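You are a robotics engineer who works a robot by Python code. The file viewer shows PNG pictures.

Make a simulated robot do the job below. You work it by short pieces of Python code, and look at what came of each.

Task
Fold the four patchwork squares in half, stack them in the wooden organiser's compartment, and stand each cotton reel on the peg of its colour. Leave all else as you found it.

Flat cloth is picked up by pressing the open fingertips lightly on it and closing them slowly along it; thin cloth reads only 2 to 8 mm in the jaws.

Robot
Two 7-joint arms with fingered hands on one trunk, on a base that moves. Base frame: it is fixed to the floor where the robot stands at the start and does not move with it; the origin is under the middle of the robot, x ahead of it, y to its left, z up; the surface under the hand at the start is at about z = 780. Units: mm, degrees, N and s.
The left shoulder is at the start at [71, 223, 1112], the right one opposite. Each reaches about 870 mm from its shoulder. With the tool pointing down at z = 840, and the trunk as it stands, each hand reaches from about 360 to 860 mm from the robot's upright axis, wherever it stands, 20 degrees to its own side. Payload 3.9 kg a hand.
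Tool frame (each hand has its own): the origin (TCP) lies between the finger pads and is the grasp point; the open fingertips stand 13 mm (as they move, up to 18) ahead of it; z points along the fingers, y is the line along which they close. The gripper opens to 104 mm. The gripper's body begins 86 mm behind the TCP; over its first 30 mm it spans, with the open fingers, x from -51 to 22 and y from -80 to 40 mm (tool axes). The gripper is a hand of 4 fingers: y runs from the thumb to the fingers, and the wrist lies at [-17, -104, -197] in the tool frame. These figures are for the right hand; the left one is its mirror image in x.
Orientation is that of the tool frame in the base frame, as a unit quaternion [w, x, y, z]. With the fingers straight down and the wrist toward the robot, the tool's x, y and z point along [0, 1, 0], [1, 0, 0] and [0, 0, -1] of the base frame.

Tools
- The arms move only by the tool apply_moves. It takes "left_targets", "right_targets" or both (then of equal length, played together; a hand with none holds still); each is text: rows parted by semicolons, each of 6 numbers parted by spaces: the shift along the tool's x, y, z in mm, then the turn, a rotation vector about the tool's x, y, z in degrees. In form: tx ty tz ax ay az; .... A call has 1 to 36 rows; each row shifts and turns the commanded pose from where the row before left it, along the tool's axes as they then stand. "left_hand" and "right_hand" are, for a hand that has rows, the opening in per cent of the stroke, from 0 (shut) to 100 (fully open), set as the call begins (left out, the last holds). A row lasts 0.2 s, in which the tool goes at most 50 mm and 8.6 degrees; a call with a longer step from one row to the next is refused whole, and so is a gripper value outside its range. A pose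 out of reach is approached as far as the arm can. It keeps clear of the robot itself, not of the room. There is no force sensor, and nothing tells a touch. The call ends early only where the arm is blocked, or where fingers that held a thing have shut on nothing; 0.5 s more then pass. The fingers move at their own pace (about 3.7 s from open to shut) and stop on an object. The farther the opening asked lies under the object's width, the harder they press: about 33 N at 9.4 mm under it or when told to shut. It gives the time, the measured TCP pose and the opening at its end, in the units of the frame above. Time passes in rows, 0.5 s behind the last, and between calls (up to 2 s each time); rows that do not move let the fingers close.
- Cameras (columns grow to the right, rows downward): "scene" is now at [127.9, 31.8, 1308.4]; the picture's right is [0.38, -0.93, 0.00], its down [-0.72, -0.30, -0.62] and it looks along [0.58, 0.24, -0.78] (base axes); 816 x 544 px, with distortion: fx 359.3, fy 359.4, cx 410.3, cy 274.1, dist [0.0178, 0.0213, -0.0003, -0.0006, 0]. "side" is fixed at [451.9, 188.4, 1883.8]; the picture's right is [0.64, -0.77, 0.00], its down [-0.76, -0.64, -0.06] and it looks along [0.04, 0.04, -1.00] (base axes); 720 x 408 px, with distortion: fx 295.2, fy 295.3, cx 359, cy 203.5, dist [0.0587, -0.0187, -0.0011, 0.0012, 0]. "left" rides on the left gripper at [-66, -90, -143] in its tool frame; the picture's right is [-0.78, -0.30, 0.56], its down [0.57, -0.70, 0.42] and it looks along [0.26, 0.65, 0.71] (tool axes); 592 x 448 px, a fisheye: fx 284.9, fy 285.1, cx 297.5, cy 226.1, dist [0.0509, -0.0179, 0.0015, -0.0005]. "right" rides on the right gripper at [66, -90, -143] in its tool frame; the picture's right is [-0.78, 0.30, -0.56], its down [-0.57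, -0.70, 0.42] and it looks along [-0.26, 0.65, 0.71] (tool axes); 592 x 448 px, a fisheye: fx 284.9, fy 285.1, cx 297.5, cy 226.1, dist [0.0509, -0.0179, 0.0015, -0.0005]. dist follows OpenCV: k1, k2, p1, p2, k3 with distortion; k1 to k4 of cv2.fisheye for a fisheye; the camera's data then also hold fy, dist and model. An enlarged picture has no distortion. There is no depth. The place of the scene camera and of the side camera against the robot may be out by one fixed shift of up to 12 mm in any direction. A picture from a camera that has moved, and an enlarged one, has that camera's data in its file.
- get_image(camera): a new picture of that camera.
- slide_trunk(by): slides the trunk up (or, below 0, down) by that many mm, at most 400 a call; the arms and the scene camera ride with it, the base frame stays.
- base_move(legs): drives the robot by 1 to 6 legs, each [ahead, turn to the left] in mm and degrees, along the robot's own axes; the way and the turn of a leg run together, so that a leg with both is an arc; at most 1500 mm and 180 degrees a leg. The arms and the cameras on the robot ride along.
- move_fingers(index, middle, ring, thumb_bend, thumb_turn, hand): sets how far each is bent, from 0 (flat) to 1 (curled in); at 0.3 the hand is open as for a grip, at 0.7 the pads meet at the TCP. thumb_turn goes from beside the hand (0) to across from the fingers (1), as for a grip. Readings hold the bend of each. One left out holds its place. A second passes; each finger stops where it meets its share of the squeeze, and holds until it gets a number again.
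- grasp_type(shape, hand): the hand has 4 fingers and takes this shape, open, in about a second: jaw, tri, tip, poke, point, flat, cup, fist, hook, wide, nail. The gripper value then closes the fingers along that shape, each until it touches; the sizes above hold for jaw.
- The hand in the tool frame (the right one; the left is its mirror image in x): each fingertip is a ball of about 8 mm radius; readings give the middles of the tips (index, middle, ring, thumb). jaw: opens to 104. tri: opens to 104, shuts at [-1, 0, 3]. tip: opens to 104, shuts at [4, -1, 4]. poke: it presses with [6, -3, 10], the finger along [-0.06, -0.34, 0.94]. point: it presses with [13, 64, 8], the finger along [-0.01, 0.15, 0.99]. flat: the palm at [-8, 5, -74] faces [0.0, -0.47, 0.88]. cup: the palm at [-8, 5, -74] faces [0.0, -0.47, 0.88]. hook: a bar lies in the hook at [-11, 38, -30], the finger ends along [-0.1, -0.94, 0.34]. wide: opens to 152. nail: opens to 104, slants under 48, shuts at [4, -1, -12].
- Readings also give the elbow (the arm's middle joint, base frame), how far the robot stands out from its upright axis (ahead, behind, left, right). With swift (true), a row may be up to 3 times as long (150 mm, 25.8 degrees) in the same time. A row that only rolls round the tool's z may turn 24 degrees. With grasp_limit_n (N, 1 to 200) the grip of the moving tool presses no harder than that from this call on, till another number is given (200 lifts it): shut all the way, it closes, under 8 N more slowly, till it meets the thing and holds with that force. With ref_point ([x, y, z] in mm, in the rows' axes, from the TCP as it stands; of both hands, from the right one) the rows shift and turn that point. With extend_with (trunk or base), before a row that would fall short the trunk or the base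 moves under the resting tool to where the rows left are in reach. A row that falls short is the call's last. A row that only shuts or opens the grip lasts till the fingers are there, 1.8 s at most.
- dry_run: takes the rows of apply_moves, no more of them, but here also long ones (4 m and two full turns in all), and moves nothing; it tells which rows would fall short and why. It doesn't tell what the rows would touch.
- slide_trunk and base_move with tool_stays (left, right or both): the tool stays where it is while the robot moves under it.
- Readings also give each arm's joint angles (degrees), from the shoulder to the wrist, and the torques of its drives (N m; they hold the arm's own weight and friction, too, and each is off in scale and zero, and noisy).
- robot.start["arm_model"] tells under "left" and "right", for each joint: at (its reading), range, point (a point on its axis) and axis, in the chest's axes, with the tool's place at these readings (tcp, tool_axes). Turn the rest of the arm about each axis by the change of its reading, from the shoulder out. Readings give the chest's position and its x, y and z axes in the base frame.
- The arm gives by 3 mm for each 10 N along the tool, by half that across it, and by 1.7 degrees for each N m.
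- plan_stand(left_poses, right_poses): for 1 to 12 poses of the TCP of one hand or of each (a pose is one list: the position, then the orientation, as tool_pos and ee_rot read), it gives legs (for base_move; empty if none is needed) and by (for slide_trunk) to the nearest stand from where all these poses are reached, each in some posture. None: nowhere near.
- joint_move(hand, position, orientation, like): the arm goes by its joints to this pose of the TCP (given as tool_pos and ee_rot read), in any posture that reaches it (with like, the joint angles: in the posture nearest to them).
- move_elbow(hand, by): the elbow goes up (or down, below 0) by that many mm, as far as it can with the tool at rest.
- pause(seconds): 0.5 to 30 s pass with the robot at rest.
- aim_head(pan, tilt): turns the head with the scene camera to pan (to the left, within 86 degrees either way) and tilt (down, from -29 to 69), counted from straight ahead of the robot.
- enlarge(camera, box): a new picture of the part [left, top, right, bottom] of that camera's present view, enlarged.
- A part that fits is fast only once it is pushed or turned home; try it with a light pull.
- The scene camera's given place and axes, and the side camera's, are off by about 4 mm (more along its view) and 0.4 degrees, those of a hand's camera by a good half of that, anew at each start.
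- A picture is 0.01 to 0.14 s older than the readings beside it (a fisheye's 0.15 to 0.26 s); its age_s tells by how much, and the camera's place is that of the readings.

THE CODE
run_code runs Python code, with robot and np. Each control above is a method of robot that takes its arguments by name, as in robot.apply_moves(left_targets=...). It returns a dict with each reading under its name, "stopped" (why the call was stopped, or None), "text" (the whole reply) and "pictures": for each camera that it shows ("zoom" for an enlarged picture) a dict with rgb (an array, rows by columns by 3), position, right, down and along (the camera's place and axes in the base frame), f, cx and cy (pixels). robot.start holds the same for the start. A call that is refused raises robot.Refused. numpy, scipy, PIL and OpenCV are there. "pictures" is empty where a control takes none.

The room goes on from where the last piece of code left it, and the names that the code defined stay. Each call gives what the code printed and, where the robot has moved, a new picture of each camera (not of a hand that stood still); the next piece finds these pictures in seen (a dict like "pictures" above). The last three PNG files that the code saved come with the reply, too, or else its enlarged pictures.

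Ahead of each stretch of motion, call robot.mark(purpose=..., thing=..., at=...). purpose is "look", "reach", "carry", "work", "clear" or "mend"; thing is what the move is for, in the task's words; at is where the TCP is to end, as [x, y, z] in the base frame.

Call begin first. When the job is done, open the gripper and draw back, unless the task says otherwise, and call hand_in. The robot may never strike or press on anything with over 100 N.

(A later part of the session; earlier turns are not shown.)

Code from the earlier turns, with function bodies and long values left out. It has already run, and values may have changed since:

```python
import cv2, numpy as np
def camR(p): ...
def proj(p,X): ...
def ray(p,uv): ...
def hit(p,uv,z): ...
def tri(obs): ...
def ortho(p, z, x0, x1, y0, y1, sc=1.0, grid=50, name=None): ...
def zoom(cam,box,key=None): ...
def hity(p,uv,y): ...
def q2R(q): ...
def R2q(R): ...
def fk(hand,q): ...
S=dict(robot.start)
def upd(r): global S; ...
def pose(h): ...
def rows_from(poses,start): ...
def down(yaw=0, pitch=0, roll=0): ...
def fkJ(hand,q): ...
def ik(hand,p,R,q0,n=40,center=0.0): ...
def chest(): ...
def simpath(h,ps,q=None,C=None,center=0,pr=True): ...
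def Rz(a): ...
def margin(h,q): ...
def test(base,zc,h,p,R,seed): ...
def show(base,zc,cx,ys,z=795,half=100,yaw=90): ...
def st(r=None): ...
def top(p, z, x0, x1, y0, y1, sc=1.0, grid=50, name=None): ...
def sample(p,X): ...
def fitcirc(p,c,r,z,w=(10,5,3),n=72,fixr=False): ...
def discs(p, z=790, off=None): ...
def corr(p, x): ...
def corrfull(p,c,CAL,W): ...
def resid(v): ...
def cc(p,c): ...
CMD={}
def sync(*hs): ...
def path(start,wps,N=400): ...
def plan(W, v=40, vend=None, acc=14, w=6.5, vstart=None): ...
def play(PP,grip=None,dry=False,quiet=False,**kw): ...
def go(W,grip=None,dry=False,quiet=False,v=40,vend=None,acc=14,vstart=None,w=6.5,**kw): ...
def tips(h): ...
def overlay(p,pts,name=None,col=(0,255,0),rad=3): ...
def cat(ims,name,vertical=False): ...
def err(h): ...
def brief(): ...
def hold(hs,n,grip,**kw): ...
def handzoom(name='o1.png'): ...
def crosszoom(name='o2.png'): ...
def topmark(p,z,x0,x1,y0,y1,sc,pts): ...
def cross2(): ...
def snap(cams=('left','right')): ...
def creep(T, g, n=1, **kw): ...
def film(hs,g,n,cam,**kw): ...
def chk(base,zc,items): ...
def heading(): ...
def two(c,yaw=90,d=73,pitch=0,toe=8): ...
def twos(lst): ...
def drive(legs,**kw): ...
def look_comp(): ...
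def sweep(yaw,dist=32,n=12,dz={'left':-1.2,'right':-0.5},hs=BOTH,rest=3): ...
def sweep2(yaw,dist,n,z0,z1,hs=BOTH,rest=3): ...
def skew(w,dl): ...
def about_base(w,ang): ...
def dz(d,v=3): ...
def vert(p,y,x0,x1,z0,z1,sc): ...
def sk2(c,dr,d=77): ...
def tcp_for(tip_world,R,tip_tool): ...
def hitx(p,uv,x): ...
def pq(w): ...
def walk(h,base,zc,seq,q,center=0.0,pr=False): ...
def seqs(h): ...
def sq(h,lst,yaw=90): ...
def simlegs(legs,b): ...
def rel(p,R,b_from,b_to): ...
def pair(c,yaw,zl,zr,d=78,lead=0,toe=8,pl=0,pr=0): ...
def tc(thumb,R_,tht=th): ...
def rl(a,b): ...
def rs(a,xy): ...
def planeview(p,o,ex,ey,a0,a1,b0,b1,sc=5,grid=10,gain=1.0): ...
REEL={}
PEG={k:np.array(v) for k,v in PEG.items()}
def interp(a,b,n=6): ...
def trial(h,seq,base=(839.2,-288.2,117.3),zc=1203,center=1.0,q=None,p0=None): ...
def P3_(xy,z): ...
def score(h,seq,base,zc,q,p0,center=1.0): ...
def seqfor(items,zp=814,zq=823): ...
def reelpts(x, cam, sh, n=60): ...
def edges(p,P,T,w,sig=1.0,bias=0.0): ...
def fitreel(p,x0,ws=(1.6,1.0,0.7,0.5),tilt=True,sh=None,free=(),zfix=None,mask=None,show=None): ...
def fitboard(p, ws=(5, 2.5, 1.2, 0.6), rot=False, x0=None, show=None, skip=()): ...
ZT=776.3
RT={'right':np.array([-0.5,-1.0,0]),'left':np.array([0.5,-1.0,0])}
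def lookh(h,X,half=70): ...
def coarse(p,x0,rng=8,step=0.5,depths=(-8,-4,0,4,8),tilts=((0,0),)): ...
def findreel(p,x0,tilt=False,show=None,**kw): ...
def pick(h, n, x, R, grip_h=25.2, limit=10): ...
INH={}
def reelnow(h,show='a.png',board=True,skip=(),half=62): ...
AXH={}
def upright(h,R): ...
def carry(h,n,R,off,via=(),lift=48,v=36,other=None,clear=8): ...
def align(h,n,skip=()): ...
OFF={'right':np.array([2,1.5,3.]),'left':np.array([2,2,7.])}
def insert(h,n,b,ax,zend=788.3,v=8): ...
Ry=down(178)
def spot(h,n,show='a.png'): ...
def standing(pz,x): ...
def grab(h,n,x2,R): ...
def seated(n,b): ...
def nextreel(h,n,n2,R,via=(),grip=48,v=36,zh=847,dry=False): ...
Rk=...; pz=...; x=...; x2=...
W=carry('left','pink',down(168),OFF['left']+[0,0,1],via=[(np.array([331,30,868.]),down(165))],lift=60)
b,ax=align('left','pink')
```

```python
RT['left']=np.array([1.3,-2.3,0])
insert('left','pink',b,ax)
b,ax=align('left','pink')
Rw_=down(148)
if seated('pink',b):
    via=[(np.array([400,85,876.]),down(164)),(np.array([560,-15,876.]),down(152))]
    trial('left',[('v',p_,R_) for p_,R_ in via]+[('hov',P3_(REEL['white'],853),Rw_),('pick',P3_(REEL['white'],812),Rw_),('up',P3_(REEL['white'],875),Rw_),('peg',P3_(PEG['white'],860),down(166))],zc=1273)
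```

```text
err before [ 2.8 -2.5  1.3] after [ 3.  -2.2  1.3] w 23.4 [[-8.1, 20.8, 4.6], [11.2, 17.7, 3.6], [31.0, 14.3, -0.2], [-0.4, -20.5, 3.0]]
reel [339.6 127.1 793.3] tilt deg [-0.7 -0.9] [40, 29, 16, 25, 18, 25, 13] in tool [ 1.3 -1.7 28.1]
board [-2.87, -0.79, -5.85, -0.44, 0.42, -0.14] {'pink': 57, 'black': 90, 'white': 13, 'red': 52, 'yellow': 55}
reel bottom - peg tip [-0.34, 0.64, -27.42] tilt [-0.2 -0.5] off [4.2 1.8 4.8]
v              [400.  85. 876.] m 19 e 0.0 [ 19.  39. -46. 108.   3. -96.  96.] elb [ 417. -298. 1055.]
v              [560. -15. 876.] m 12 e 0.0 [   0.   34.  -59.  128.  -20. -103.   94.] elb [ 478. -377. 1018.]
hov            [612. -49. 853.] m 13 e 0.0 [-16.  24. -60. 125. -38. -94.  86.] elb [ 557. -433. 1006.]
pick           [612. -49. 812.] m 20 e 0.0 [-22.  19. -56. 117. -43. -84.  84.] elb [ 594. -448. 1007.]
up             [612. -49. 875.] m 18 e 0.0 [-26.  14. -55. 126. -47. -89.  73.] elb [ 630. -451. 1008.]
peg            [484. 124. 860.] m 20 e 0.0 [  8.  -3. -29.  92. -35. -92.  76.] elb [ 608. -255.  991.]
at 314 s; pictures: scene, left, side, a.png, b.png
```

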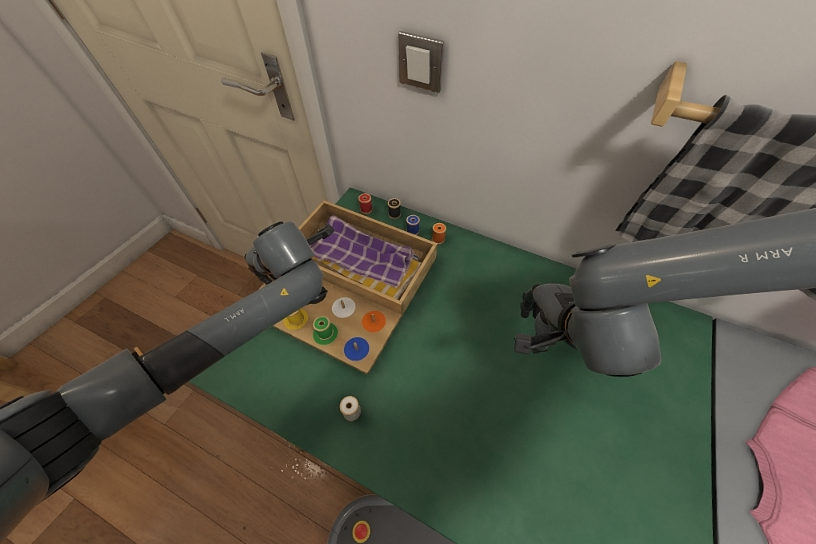

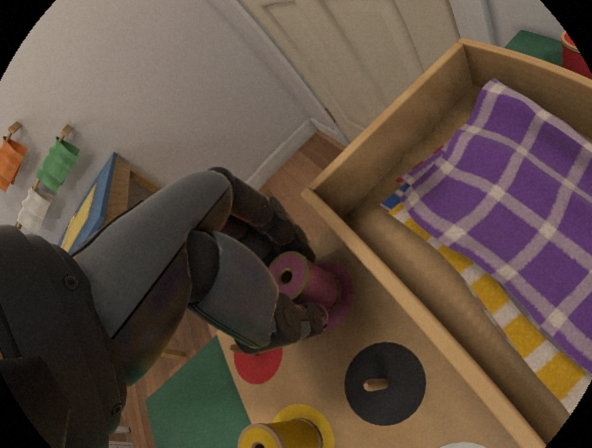

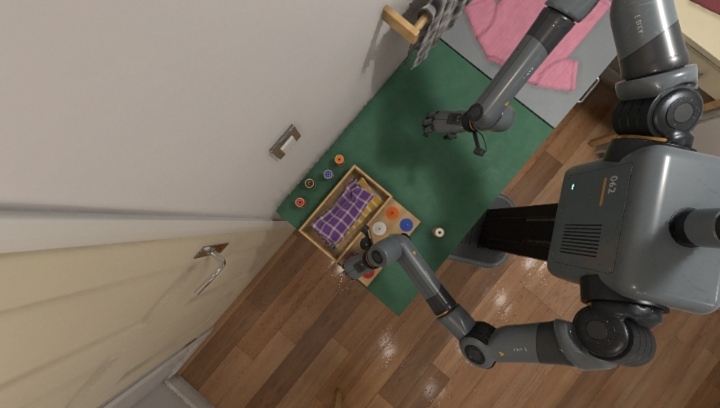

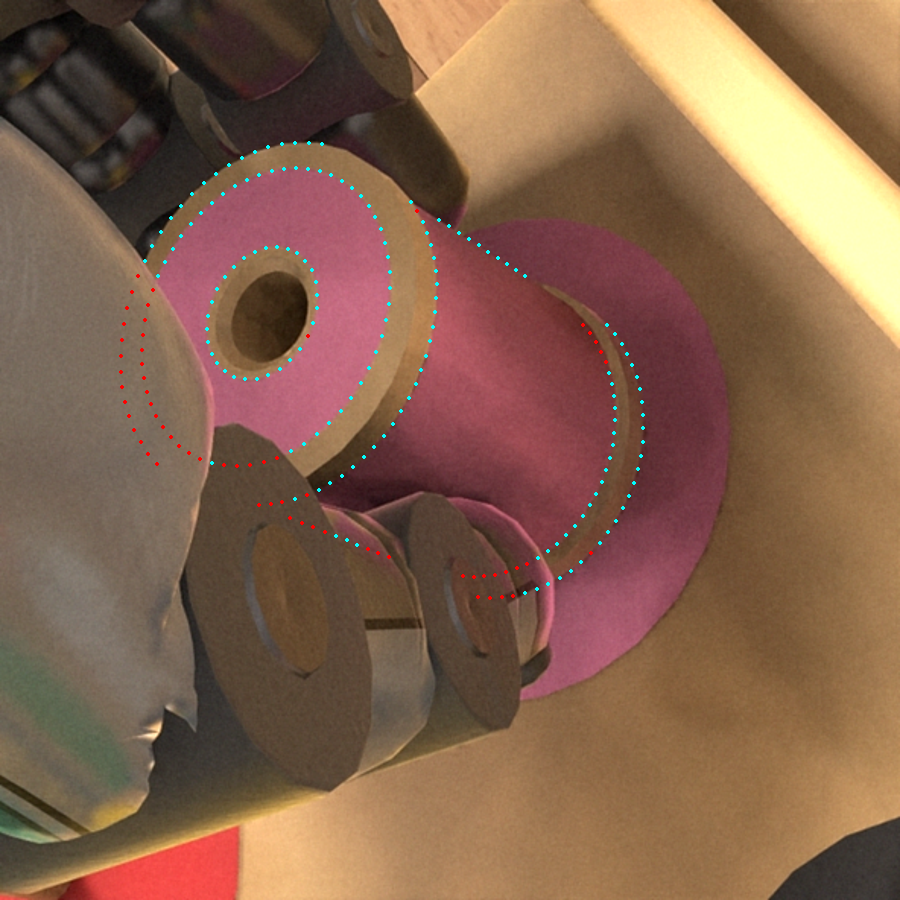

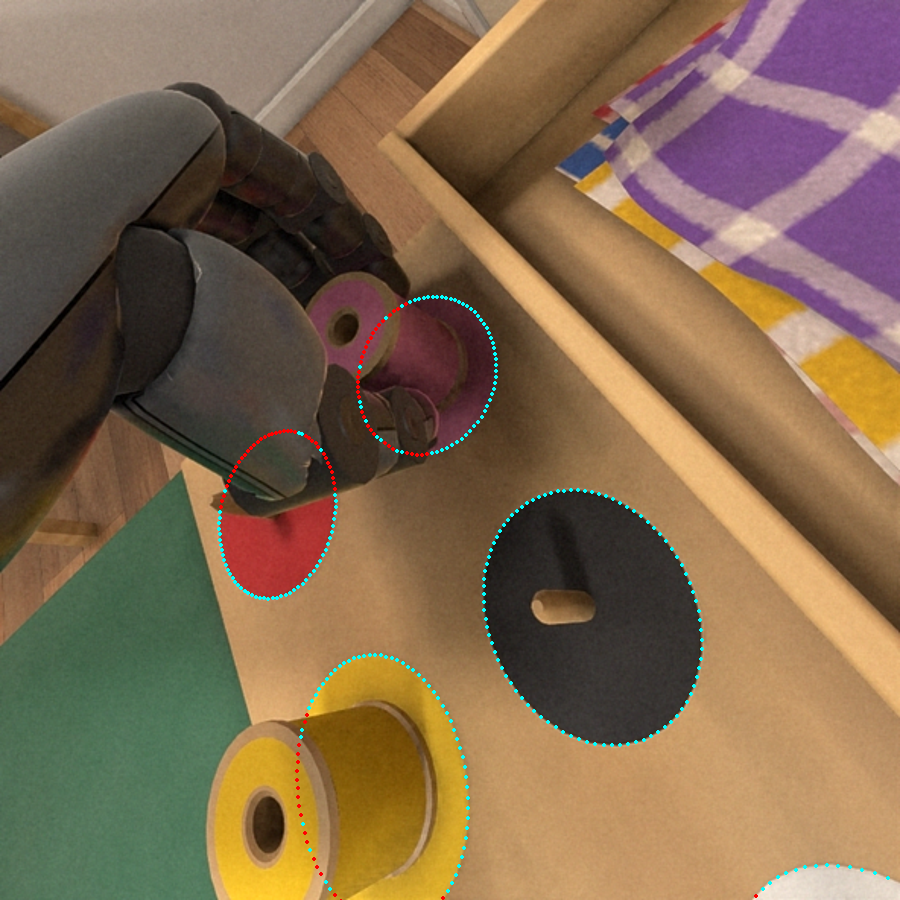

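```python
c0,R0=CMD['left']
for yw in (148,125):
    Rw_=down(yw)
    via=[(np.array([400,85,876.]),down(164)),(np.array([560,-15,876.]),down(yw+5))]
    Wt={'left':[(c0+[0,0,42],R0)]+via+[(P3_(REEL['white'],853),Rw_),(P3_(REEL['white'],810),Rw_),(P3_(REEL['white'],860),Rw_),(np.array([560,70,880.]),down(158)),(P3_(PEG['white'],860),down(168)),(P3_(PEG['white'],820),down(168))]}
    go(Wt,dry=True,v=40)
```

```text
rows 21 every row is in reach
left fingertips at the last pose, as now bent (base frame): [[469.0, 135.0, 817.0], [468.0, 115.0, 818.0], [467.0, 95.0, 821.0], [508.0, 118.0, 818.0]]
rows 23 every row is in reach
left fingertips at the last pose, as now bent (base frame): [[469.0, 135.0, 817.0], [468.0, 115.0, 818.0], [467.0, 95.0, 821.0], [508.0, 118.0, 818.0]]
at 314 s; pictures: scene, side
```

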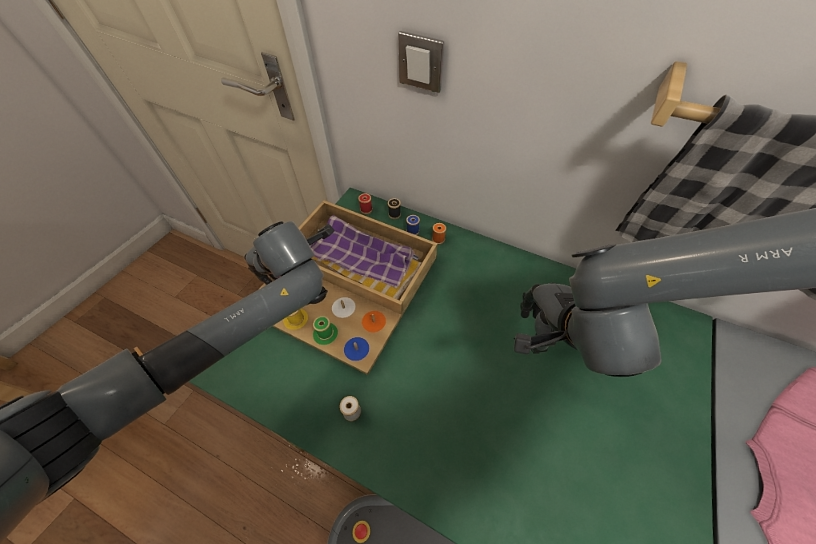

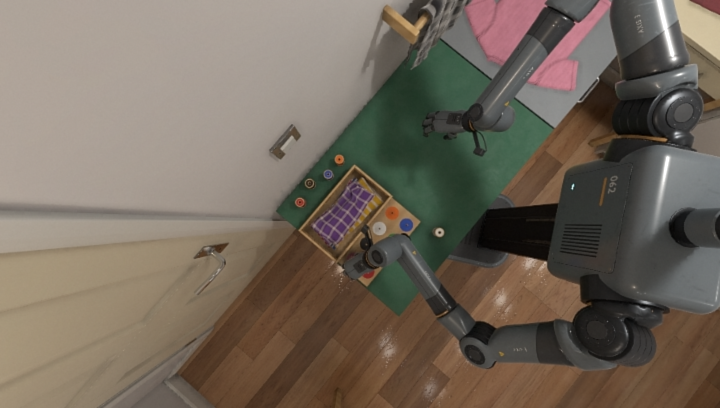

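```python
Rw_=down(145)
via=[(np.array([400,85,876.]),down(164)),(np.array([560,-15,876.]),down(150))]
nextreel('left','pink','white',Rw_,via=via)
x,pz=spot('left','white');x2=standing(pz,x)
```

```text
t 318.3 stopped None base [839.2, -288.2, 117.3] chest [839.0, -289.1, 1272.9]
  left [615.8, -44.8, 851.3] z [-0.0, 0.0, -1.0] yaw 144.9 w 48.3 elb [453.1, -368.0, 1031.1] q [5.4, 38.5, -75.7, 128.4, -22.0, -102.1, 103.9]
  right [850.0, 185.3, 903.2] z [-0.0, -0.0, -1.0] yaw 112.8 w 43.2 elb [1128.2, 137.0, 1361.2] q [94.3, 79.3, -124.9, 132.3, -153.4, 50.5, -72.5]
  err left [ 3.6 -2.3  0.6] tips [[-9.2, 32.6, 3.9], [11.2, 31.9, 3.8], [32.3, 33.2, 0.3], [-0.2, -32.6, 2.8]]
white at [614.24, -48.88, 777.02] off [ 2.4 -0.1  0.7] [60, 30, 30, 29, 0, 8, 20]
  in tool [ 4.3 -1.2 74.3]
  with tilt [614.852, -48.728, 777.174, -0.013, -0.004] [60, 30, 30, 29, 18, 30, 20]
at 318 s; pictures: scene, left, side, a.png
```

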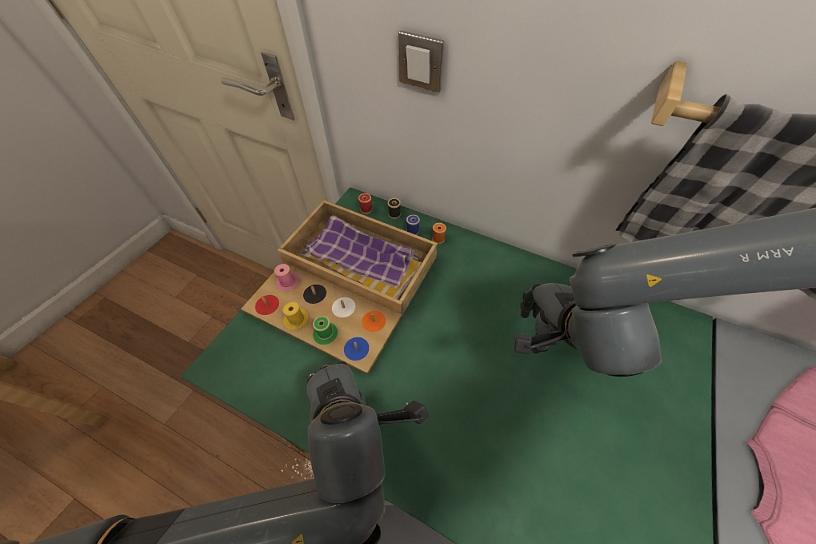

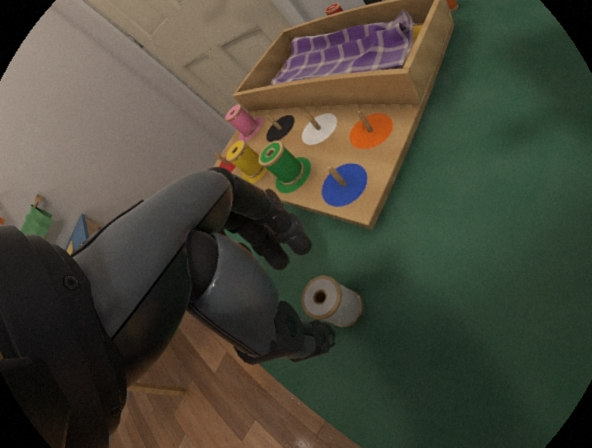

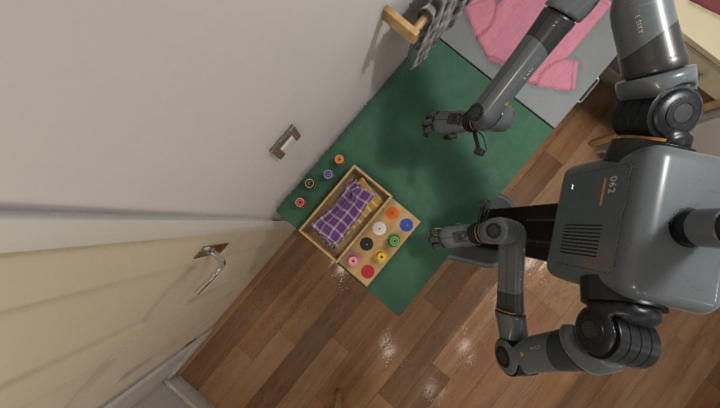

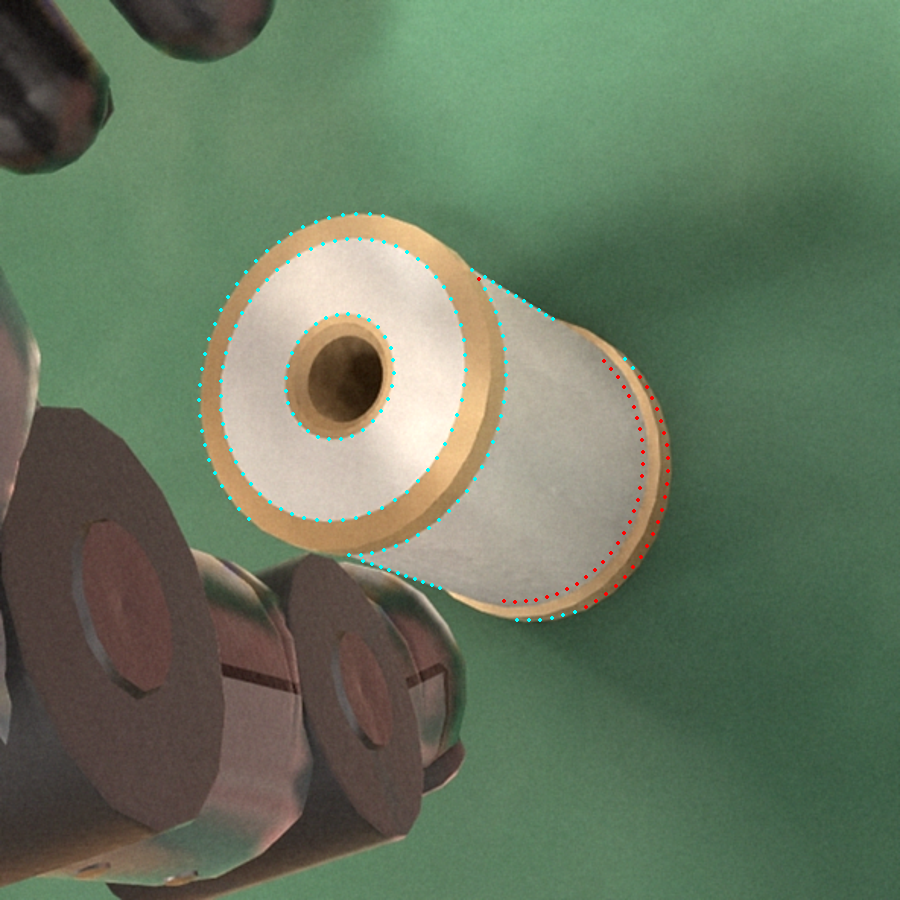

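```python
def upright(h,R): return R
grab('left','white',x2,Rw_)
W=carry('left','white',down(168),np.array([3.5,2,4.]),via=[(np.array([555,62,874.]),down(158))],lift=60)
go(W,v=30,vend=4)
b,ax=align('left','white')
```

```text
picked white w 22.7 err [ 3.3 -1.8  1.1] tips [[-8.0, 18.8, 5.0], [11.3, 19.1, 4.5], [29.5, 11.8, -0.1], [1.2, -23.1, 2.6]]
  reel bottom in tool [ 1.7 -2.9 29.3]
reel [613.4 -49.8 778.8] tilt deg [-0.9  0.2] [39, 30, 15, 23, 21, 23, 14] in tool [ 3.1 -2.6 27.7]
t 324.0 stopped None base [839.2, -288.2, 117.3] chest [838.9, -288.9, 1273.1]
  left [485.8, 129.8, 855.7] z [0.0, 0.01, -1.0] yaw 167.8 w 23.0 elb [470.2, -237.9, 1030.9] q [24.2, 23.2, -52.4, 96.6, -2.8, -101.7, 103.8]
  right [849.9, 185.4, 903.2] z [-0.0, -0.0, -1.0] yaw 112.8 w 43.2 elb [1128.1, 137.9, 1360.9] q [94.2, 79.3, -124.9, 132.3, -153.4, 50.5, -72.5]
  err left [ 3.  -1.9  1.1] tips [[-7.6, 19.1, 3.6], [11.3, 19.1, 4.5], [29.5, 11.8, -0.1], [-0.3, -22.0, 2.7]]
reel [488.2 127.  828.6] tilt deg [-1.3 -0.5] [39, 28, 15, 22, 22, 24, 13] in tool [ 2.5 -2.9 27.1]
board [0.43, -1.36, -5.03, -0.6, 0.28, -0.23] {'pink': 38, 'black': 46, 'white': 66, 'orange': 90, 'red': 18, 'yellow': 4, 'green': 48, 'blue': 90}
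reel bottom - peg tip [3.08, -0.06, 8.55] tilt [-1.   0.1] off [0.6 2.7 4. ]
at 324 s; pictures: scene, left, side, c.png, a.png, b.png
```

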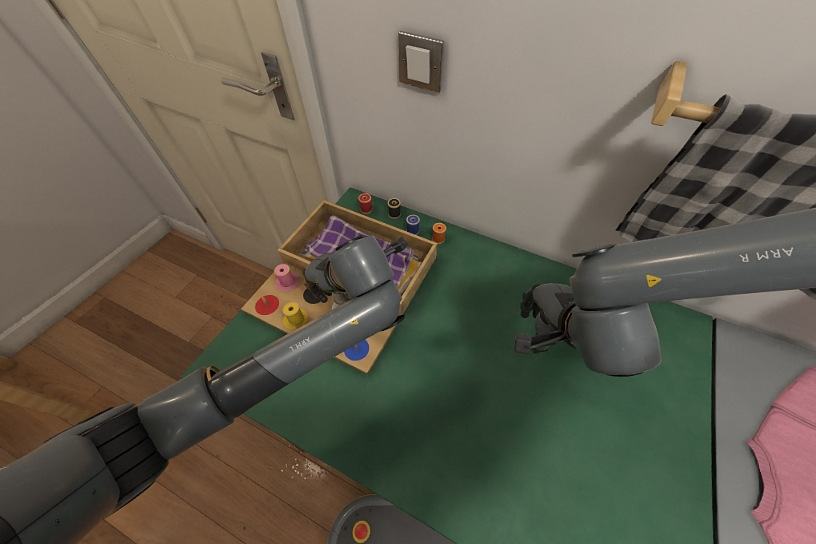

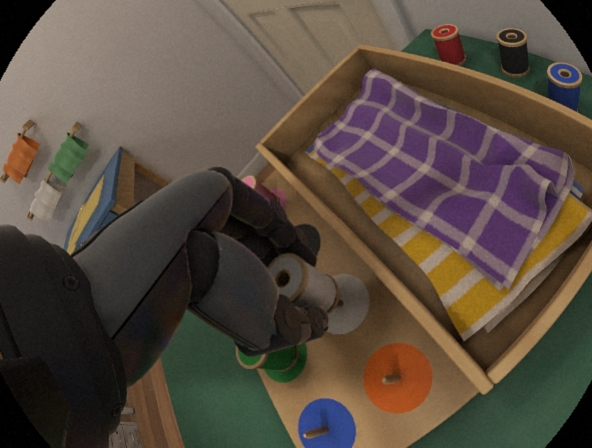

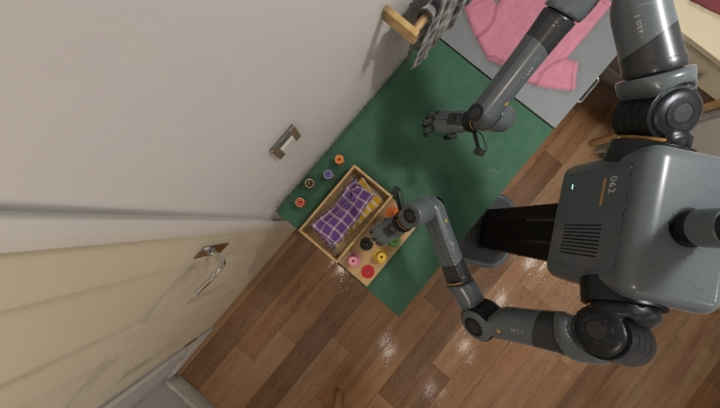

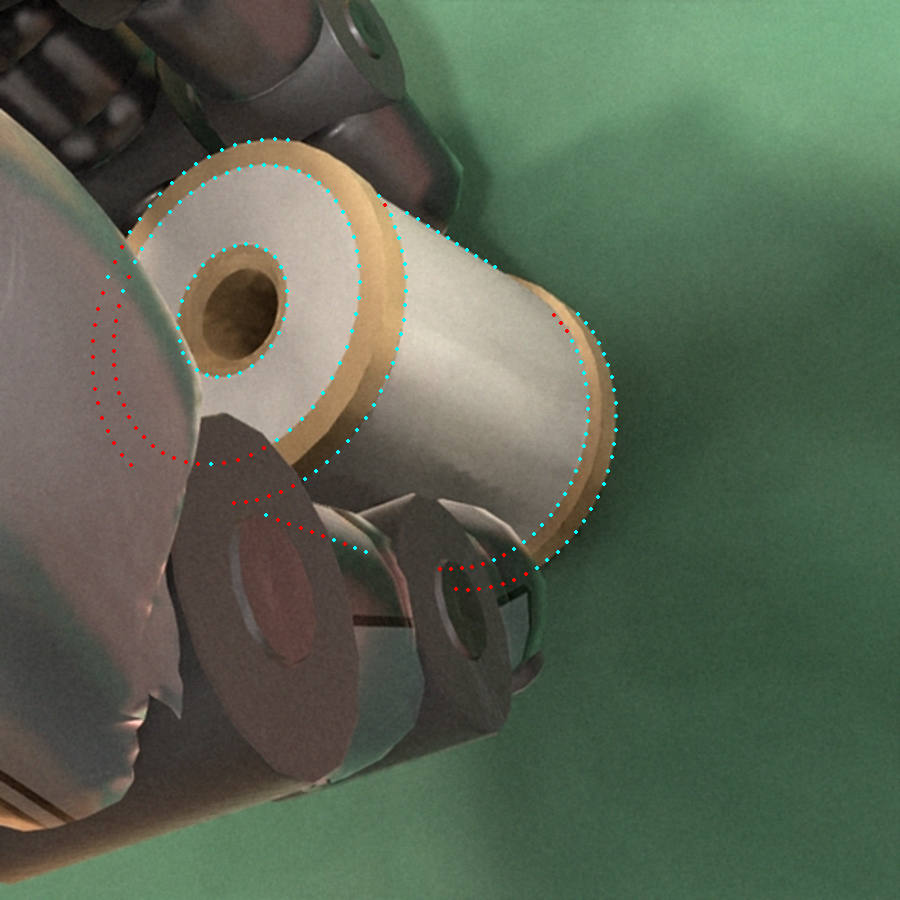

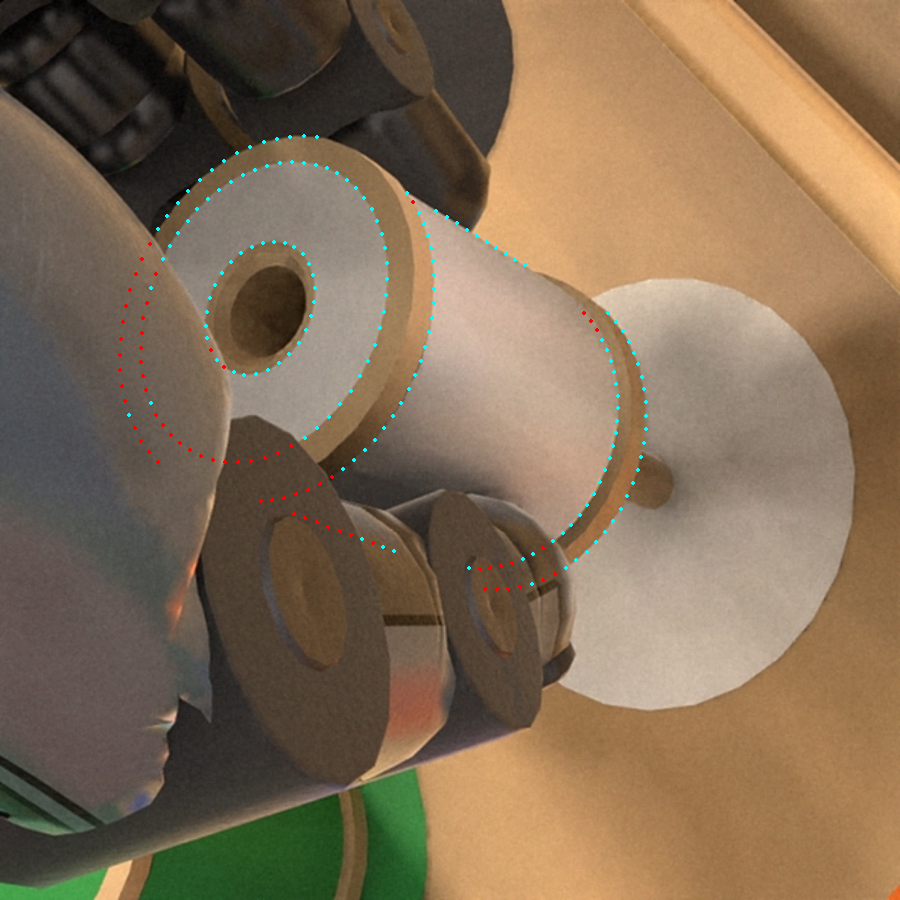

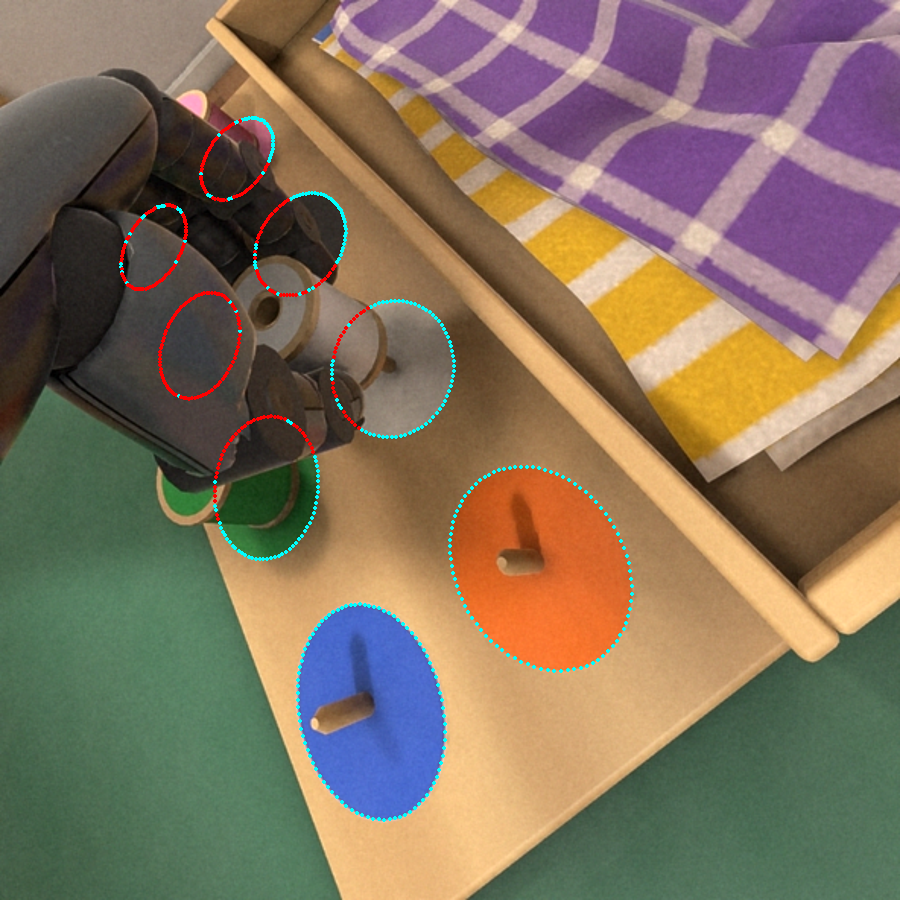

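```python
insert('left','white',b,ax)
b,ax=align('left','white');print(seated('white',b))
ql=np.array(S['left_joint angles'])
for d,turn in [(40,-15),(60,-15),(80,-15),(80,-10),(100,-10),(100,-5),(40,-22),(0,-28)]:
    bb=(839.2+d*np.cos(np.radians(117.3+turn/2)),-288.2+d*np.sin(np.radians(117.3+turn/2)),117.3+turn)
    r_=score('left',seqfor([('red',145,145,0),('black',155,166,-12),('orange',145,166,0),('blue',145,145,0)],zp=810,zq=821),bb,1273,ql,pose('left'),center=0.3)
    print(d,turn,np.round(bb),'m %.0f e %.1f q4min %.0f'%r_[:3],[(o[0][:6],int(o[1][3]),int(margin('left',o[1]))) for o in r_[5] if 'pick' in o[0] or 'hov2' in o[0]])
```

```text
err before [ 3.  -1.9  1.1] after [ 3.7 -1.9  1.5] w 22.4 [[-7.0, 17.9, 4.0], [11.3, 18.3, 3.7], [29.5, 11.8, -0.1], [1.7, -22.5, 2.5]]
reel [485.6 126.2 792.5] tilt deg [-0.4 -0.6] [37, 27, 14, 23, 12, 24, 14] in tool [ 3.3 -2.8 27.4]
board [-1.41, -0.3, -6.04, -0.46, 0.28, -0.18] {'pink': 38, 'black': 42, 'white': 48, 'orange': 90, 'red': 18, 'yellow': 12, 'green': 44, 'blue': 70}
reel bottom - peg tip [-1.34, 0.61, -28.67] tilt [-0.1 -0.2] off [2.4 1.3 5.1]
True
40 -15 [ 826. -251.  102.] m 0 e 0.0 q4min 33 [('red pi', 32, 30), ('red ho', 127, 16), ('black ', 40, 38), ('black ', 123, 20), ('orange', 45, 30), ('orange', 117, 0), ('blue p', 48, 35), ('blue h', 133, 10)]
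60 -15 [ 819. -232.  102.] m 0 e 0.0 q4min 46 [('red pi', 46, 44), ('red ho', 130, 13), ('black ', 50, 43), ('black ', 126, 17), ('orange', 53, 32), ('orange', 119, 0), ('blue p', 55, 34), ('blue h', 134, 9)]
80 -15 [ 812. -213.  102.] m 1 e 0.0 q4min 56 [('red pi', 55, 51), ('red ho', 132, 11), ('black ', 58, 45), ('black ', 128, 15), ('orange', 60, 33), ('orange', 121, 0), ('blue p', 62, 34), ('blue h', 135, 8)]
80 -10 [ 809. -214.  107.] m 1 e 0.0 q4min 46 [('red pi', 46, 44), ('red ho', 131, 12), ('black ', 49, 38), ('black ', 126, 17), ('orange', 51, 26), ('orange', 117, 0), ('blue p', 54, 29), ('blue h', 133, 10)]
100 -10 [ 801. -196.  107.] m 1 e 0.0 q4min 55 [('red pi', 55, 47), ('red ho', 133, 10), ('black ', 57, 40), ('black ', 128, 15), ('orange', 57, 27), ('orange', 119, 0), ('blue p', 60, 29), ('blue h', 134, 9)]
100 -5 [ 797. -197.  112.] m 1 e 0.0 q4min 45 [('red pi', 45, 39), ('red ho', 131, 12), ('black ', 48, 32), ('black ', 125, 18), ('orange', 48, 20), ('orange', 115, 0), ('blue p', 51, 24), ('blue h', 131, 12)]
40 -22 [ 828. -250.   95.] m 0 e 0.0 q4min 49 [('red pi', 49, 47), ('red ho', 129, 14), ('black ', 54, 50), ('black ', 127, 16), ('orange', 58, 37), ('orange', 122, 0), ('blue p', 60, 40), ('blue h', 136, 7)]
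0 -28 [ 839. -288.   89.] m 1 e 0.0 q4min 38 [('red pi', 37, 35), ('red ho', 125, 18), ('black ', 46, 44), ('black ', 124, 19), ('orange', 54, 40), ('orange', 121, 1), ('blue p', 55, 44), ('blue h', 136, 7)]
at 326 s; pictures: scene, left, side, a.png, b.png
```

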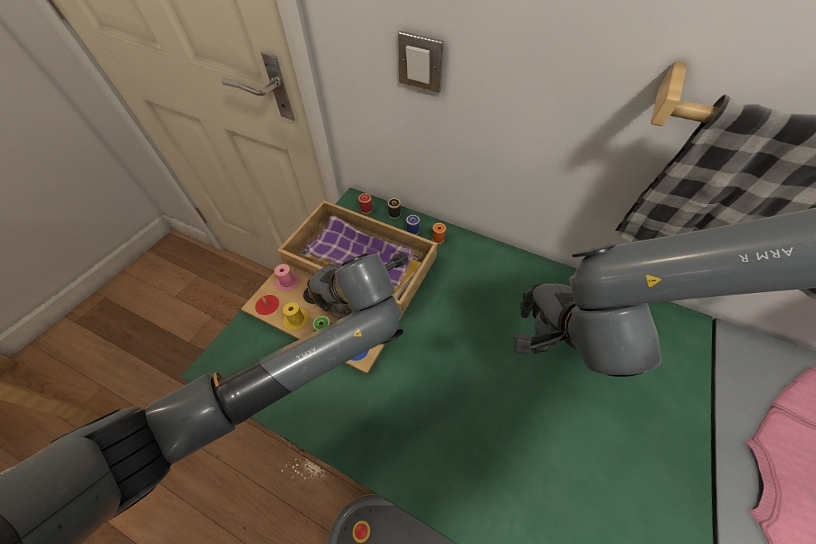

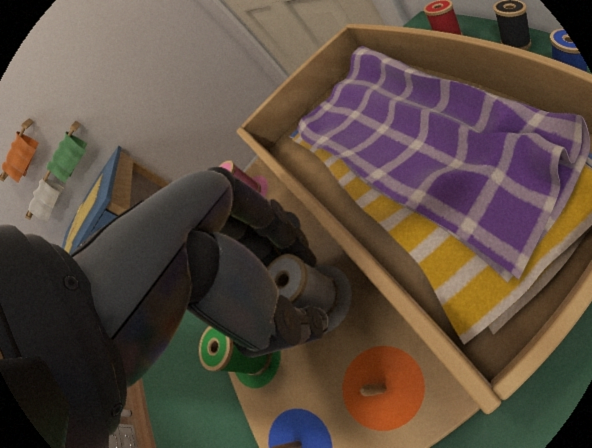

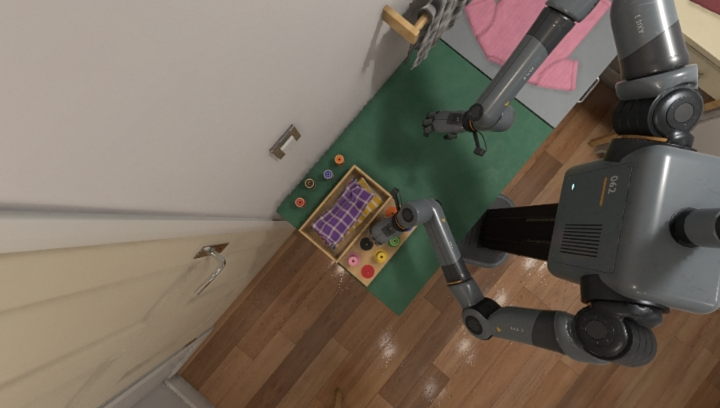

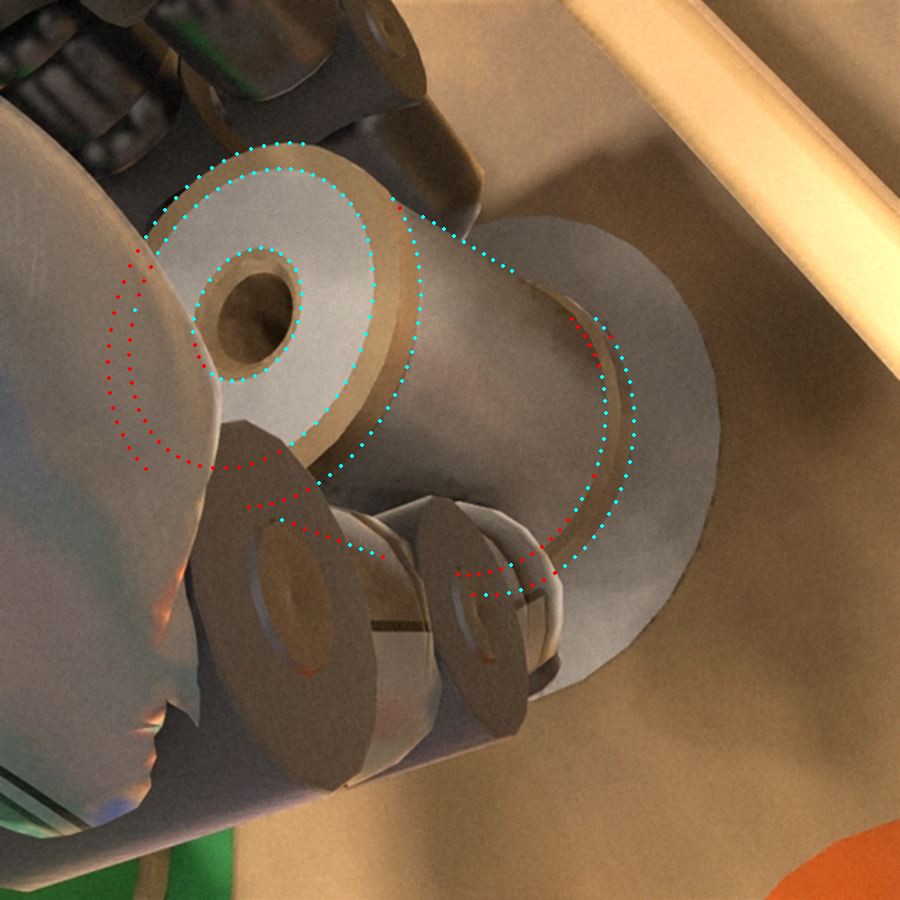

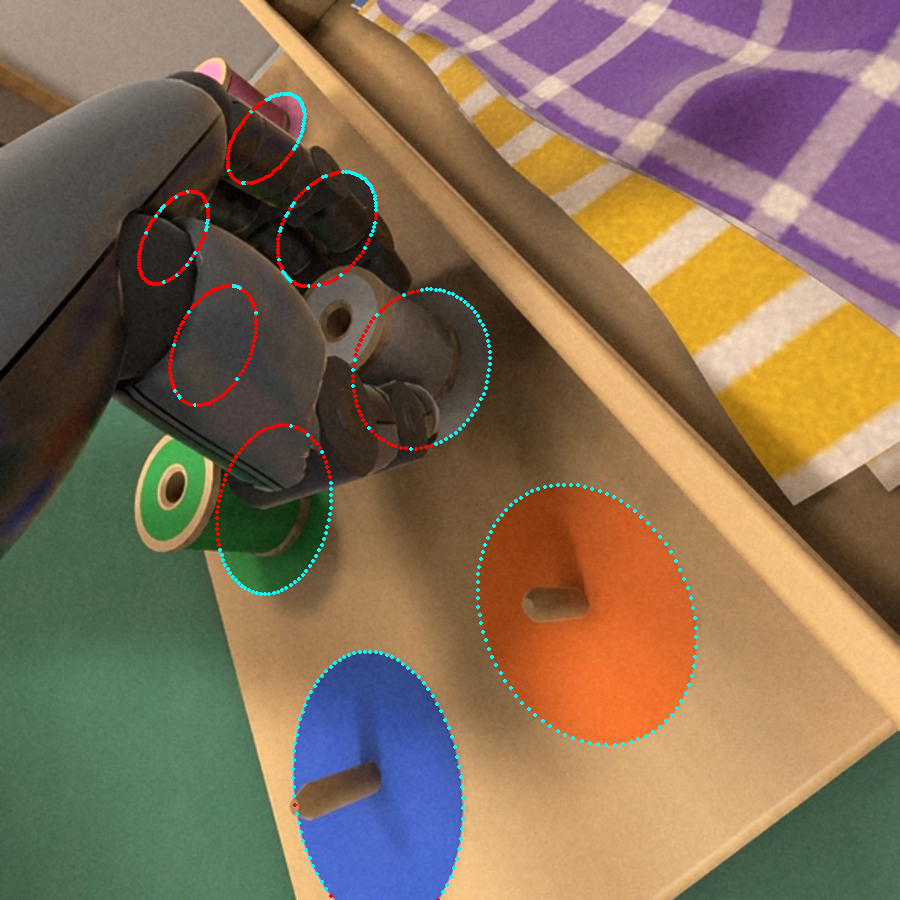

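```python
bb=(819,-232,102.3)
for cen in (0.1,0.5):
    r_=score('left',seqfor([('red',148,150,-8),('black',165,165,-12),('blue',140,112,0),('orange',150,163,-14)],zp=812,zq=823),bb,1273,ql,pose('left'),center=cen)
    print('m %.0f e %.1f q4min %.0f'%r_[:3])
    for o in r_[5]:
        if 'pick' in o[0] or 'hov2' in o[0]: print('  ',o[0],o[1].round(0),o[2].round(0))
```

```text
m 2 e 0.0 q4min 45
   red pick [ 40.  29. -46.  53.  13. -56.  88.] [ 448.  -23. 1090.]
   red hov2 [-36.  68. -11. 130.   5. -61. 101.] [ 354. -363. 1179.]
   black pick [ 44.  16. -46.  45.   5. -67. 110.] [ 507.    7. 1087.]
   black hov2 [-12.  49. -28. 127.  -5. -87. 110.] [ 389. -288. 1074.]
   blue pick [ 40.  20. -52.  61.   7. -72.  89.] [ 490.  -14. 1074.]
   blue hov2 [-14.  64. -51. 142. -15. -73.  83.] [ 352. -302. 1126.]
   orange pick [ 34.  12. -47.  64.  -6. -71. 106.] [ 526.  -32. 1047.]
   orange hov2 [ -8.  30. -47. 126. -25. -99. 111.] [ 466. -261. 1013.]
m 2 e 0.0 q4min 45
   red pick [ 40.  28. -45.  53.  12. -56.  88.] [ 450.  -23. 1089.]
   red hov2 [-36.  65. -10. 130.   5. -62.  98.] [ 362. -367. 1168.]
   black pick [ 43.  15. -43.  45.   2. -67. 109.] [ 512.    6. 1084.]
   black hov2 [-14.  42. -25. 126.  -9. -87. 104.] [ 416. -295. 1053.]
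   blue pick [ 38.  17. -46.  60.   2. -72.  85.] [ 504.  -19. 1064.]
   blue hov2 [-21.  56. -45. 142. -17. -72.  75.] [ 382. -329. 1101.]
   orange pick [ 32.   8. -41.  62. -12. -70. 102.] [ 543.  -38. 1039.]
   orange hov2 [-14.  21. -42. 125. -32. -95. 103.] [ 514. -281. 1000.]
at 326 s; pictures: none, as the robot has not moved
```

```python
robot.mark(purpose='clear',thing='white cotton reel',at=[486,160,885])
hold(['left'],1,{'left':42})
c0,R0=CMD['left']
go({'left':[(c0+[0,0,42],R0),(c0+[-12,45,68],down(162,0,-2))]},grip={'left':48},v=30,quiet=True)
robot.mark(purpose='reach',thing='red cotton reel',at=[372,408,811])
drive([[52,-15]],tool_stays='left')
Rr3=down(148,0,-8);OFF['left']=np.array([2,2,6.])
hov=P3_(REEL['red'],849)+OFF['left']-Rr3@(RT['left']*[1,1,0])-err('left')
W={'left':[(np.array([395,350,886.]),down(151,0,-7)),(hov,Rr3)]}
go(W,dry=True)
```

```text
t 331.4 stopped None base [823.1, -241.5, 102.0] chest [821.7, -240.8, 1272.9]
  left [471.2, 174.1, 888.2] z [0.01, 0.04, -1.0] yaw 161.9 w 48.0 elb [411.9, -191.9, 1043.1] q [7.9, 39.4, -39.6, 117.1, -1.9, -103.2, 103.8]
  right [955.0, 215.2, 903.0] z [0.0, -0.0, -1.0] yaw 97.6 w 43.2 elb [1211.0, 97.1, 1360.1] q [93.9, 79.4, -124.4, 132.1, -153.0, 50.6, -72.8]
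rows 9 every row is in reach
left fingertips at the last pose, as now bent (base frame): [[351.0, 438.0, 852.0], [339.0, 421.0, 850.0], [329.0, 403.0, 851.0], [402.0, 395.0, 852.0]]
at 331 s; pictures: scene, right, left, side
```

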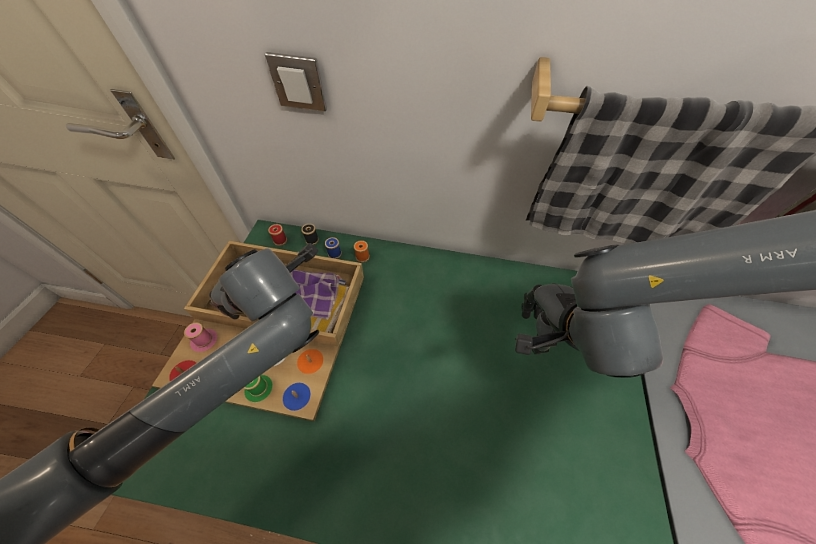

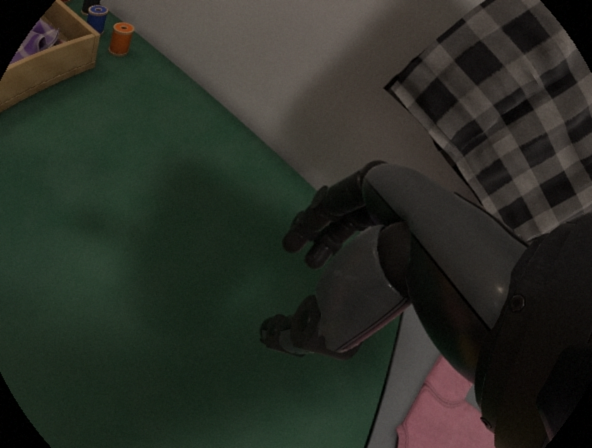

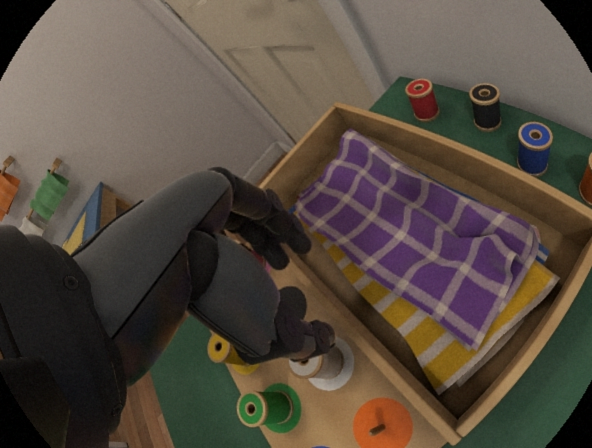

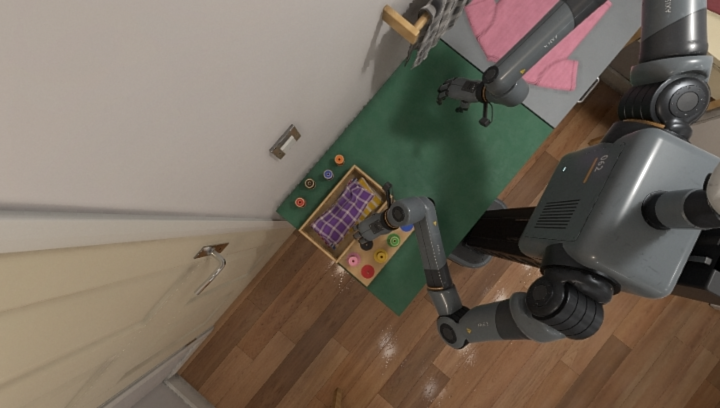

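```python
OFF['left']=np.array([2,2,5.])
x,pz=spot('left','red')
off=x[:3]-P3_(REEL['red'],ZT);print(off,x[:3]+(781.3-x[2])*(x[:3]-pz['position'])/(x[2]-pz['position'][2]))
if np.abs(off[:2]).max()<6:
    OFF['left']=np.r_[off[:2]*0.7,6]
    hov=P3_(REEL['red'],849)+OFF['left']-Rr3@(RT['left']*[1,1,0])-err('left')
    go({'left':[(np.array([395,350,886.]),down(151,0,-7)),(hov,Rr3)]},v=36)
    x,pz=spot('left','red');x2=standing(pz,x)
```

```text
red at [372.12, 407.45, 780.02] off [ 0.7 -0.4  3.7] [60, 30, 30, 30, 27, 25, 17]
  in tool [-186.5  166.   116.7]
[ 0.7 -0.4  3.7] [373.2 406.4 781.3]
t 333.9 stopped None base [823.1, -241.5, 102.1] chest [821.8, -240.4, 1273.7]
  left [371.0, 410.5, 855.1] z [0.08, 0.12, -0.99] yaw 147.9 w 48.0 elb [444.9, -27.0, 1099.0] q [40.9, 29.9, -41.2, 57.2, 13.8, -61.6, 83.9]
  right [954.7, 215.2, 902.8] z [-0.0, -0.0, -1.0] yaw 97.7 w 43.2 elb [1211.1, 97.1, 1361.0] q [93.8, 79.3, -124.4, 132.1, -153.2, 50.6, -72.7]
  err left [ 2.4 -2.3  1.8] tips [[-9.5, 32.3, 4.1], [11.1, 32.9, 3.2], [32.0, 32.5, 0.1], [0.5, -34.2, 2.6]]
red at [375.88, 409.48, 780.43] off [4.4 1.6 4.1] [60, 30, 30, 26, 1, 7, 7]
  in tool [ 8.9 -4.4 74.2]
  with tilt [375.339, 409.961, 780.037, 0.008, -0.012] [60, 30, 30, 27, 1, 26, 12]
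at 334 s; pictures: scene, left, side, a.png
```

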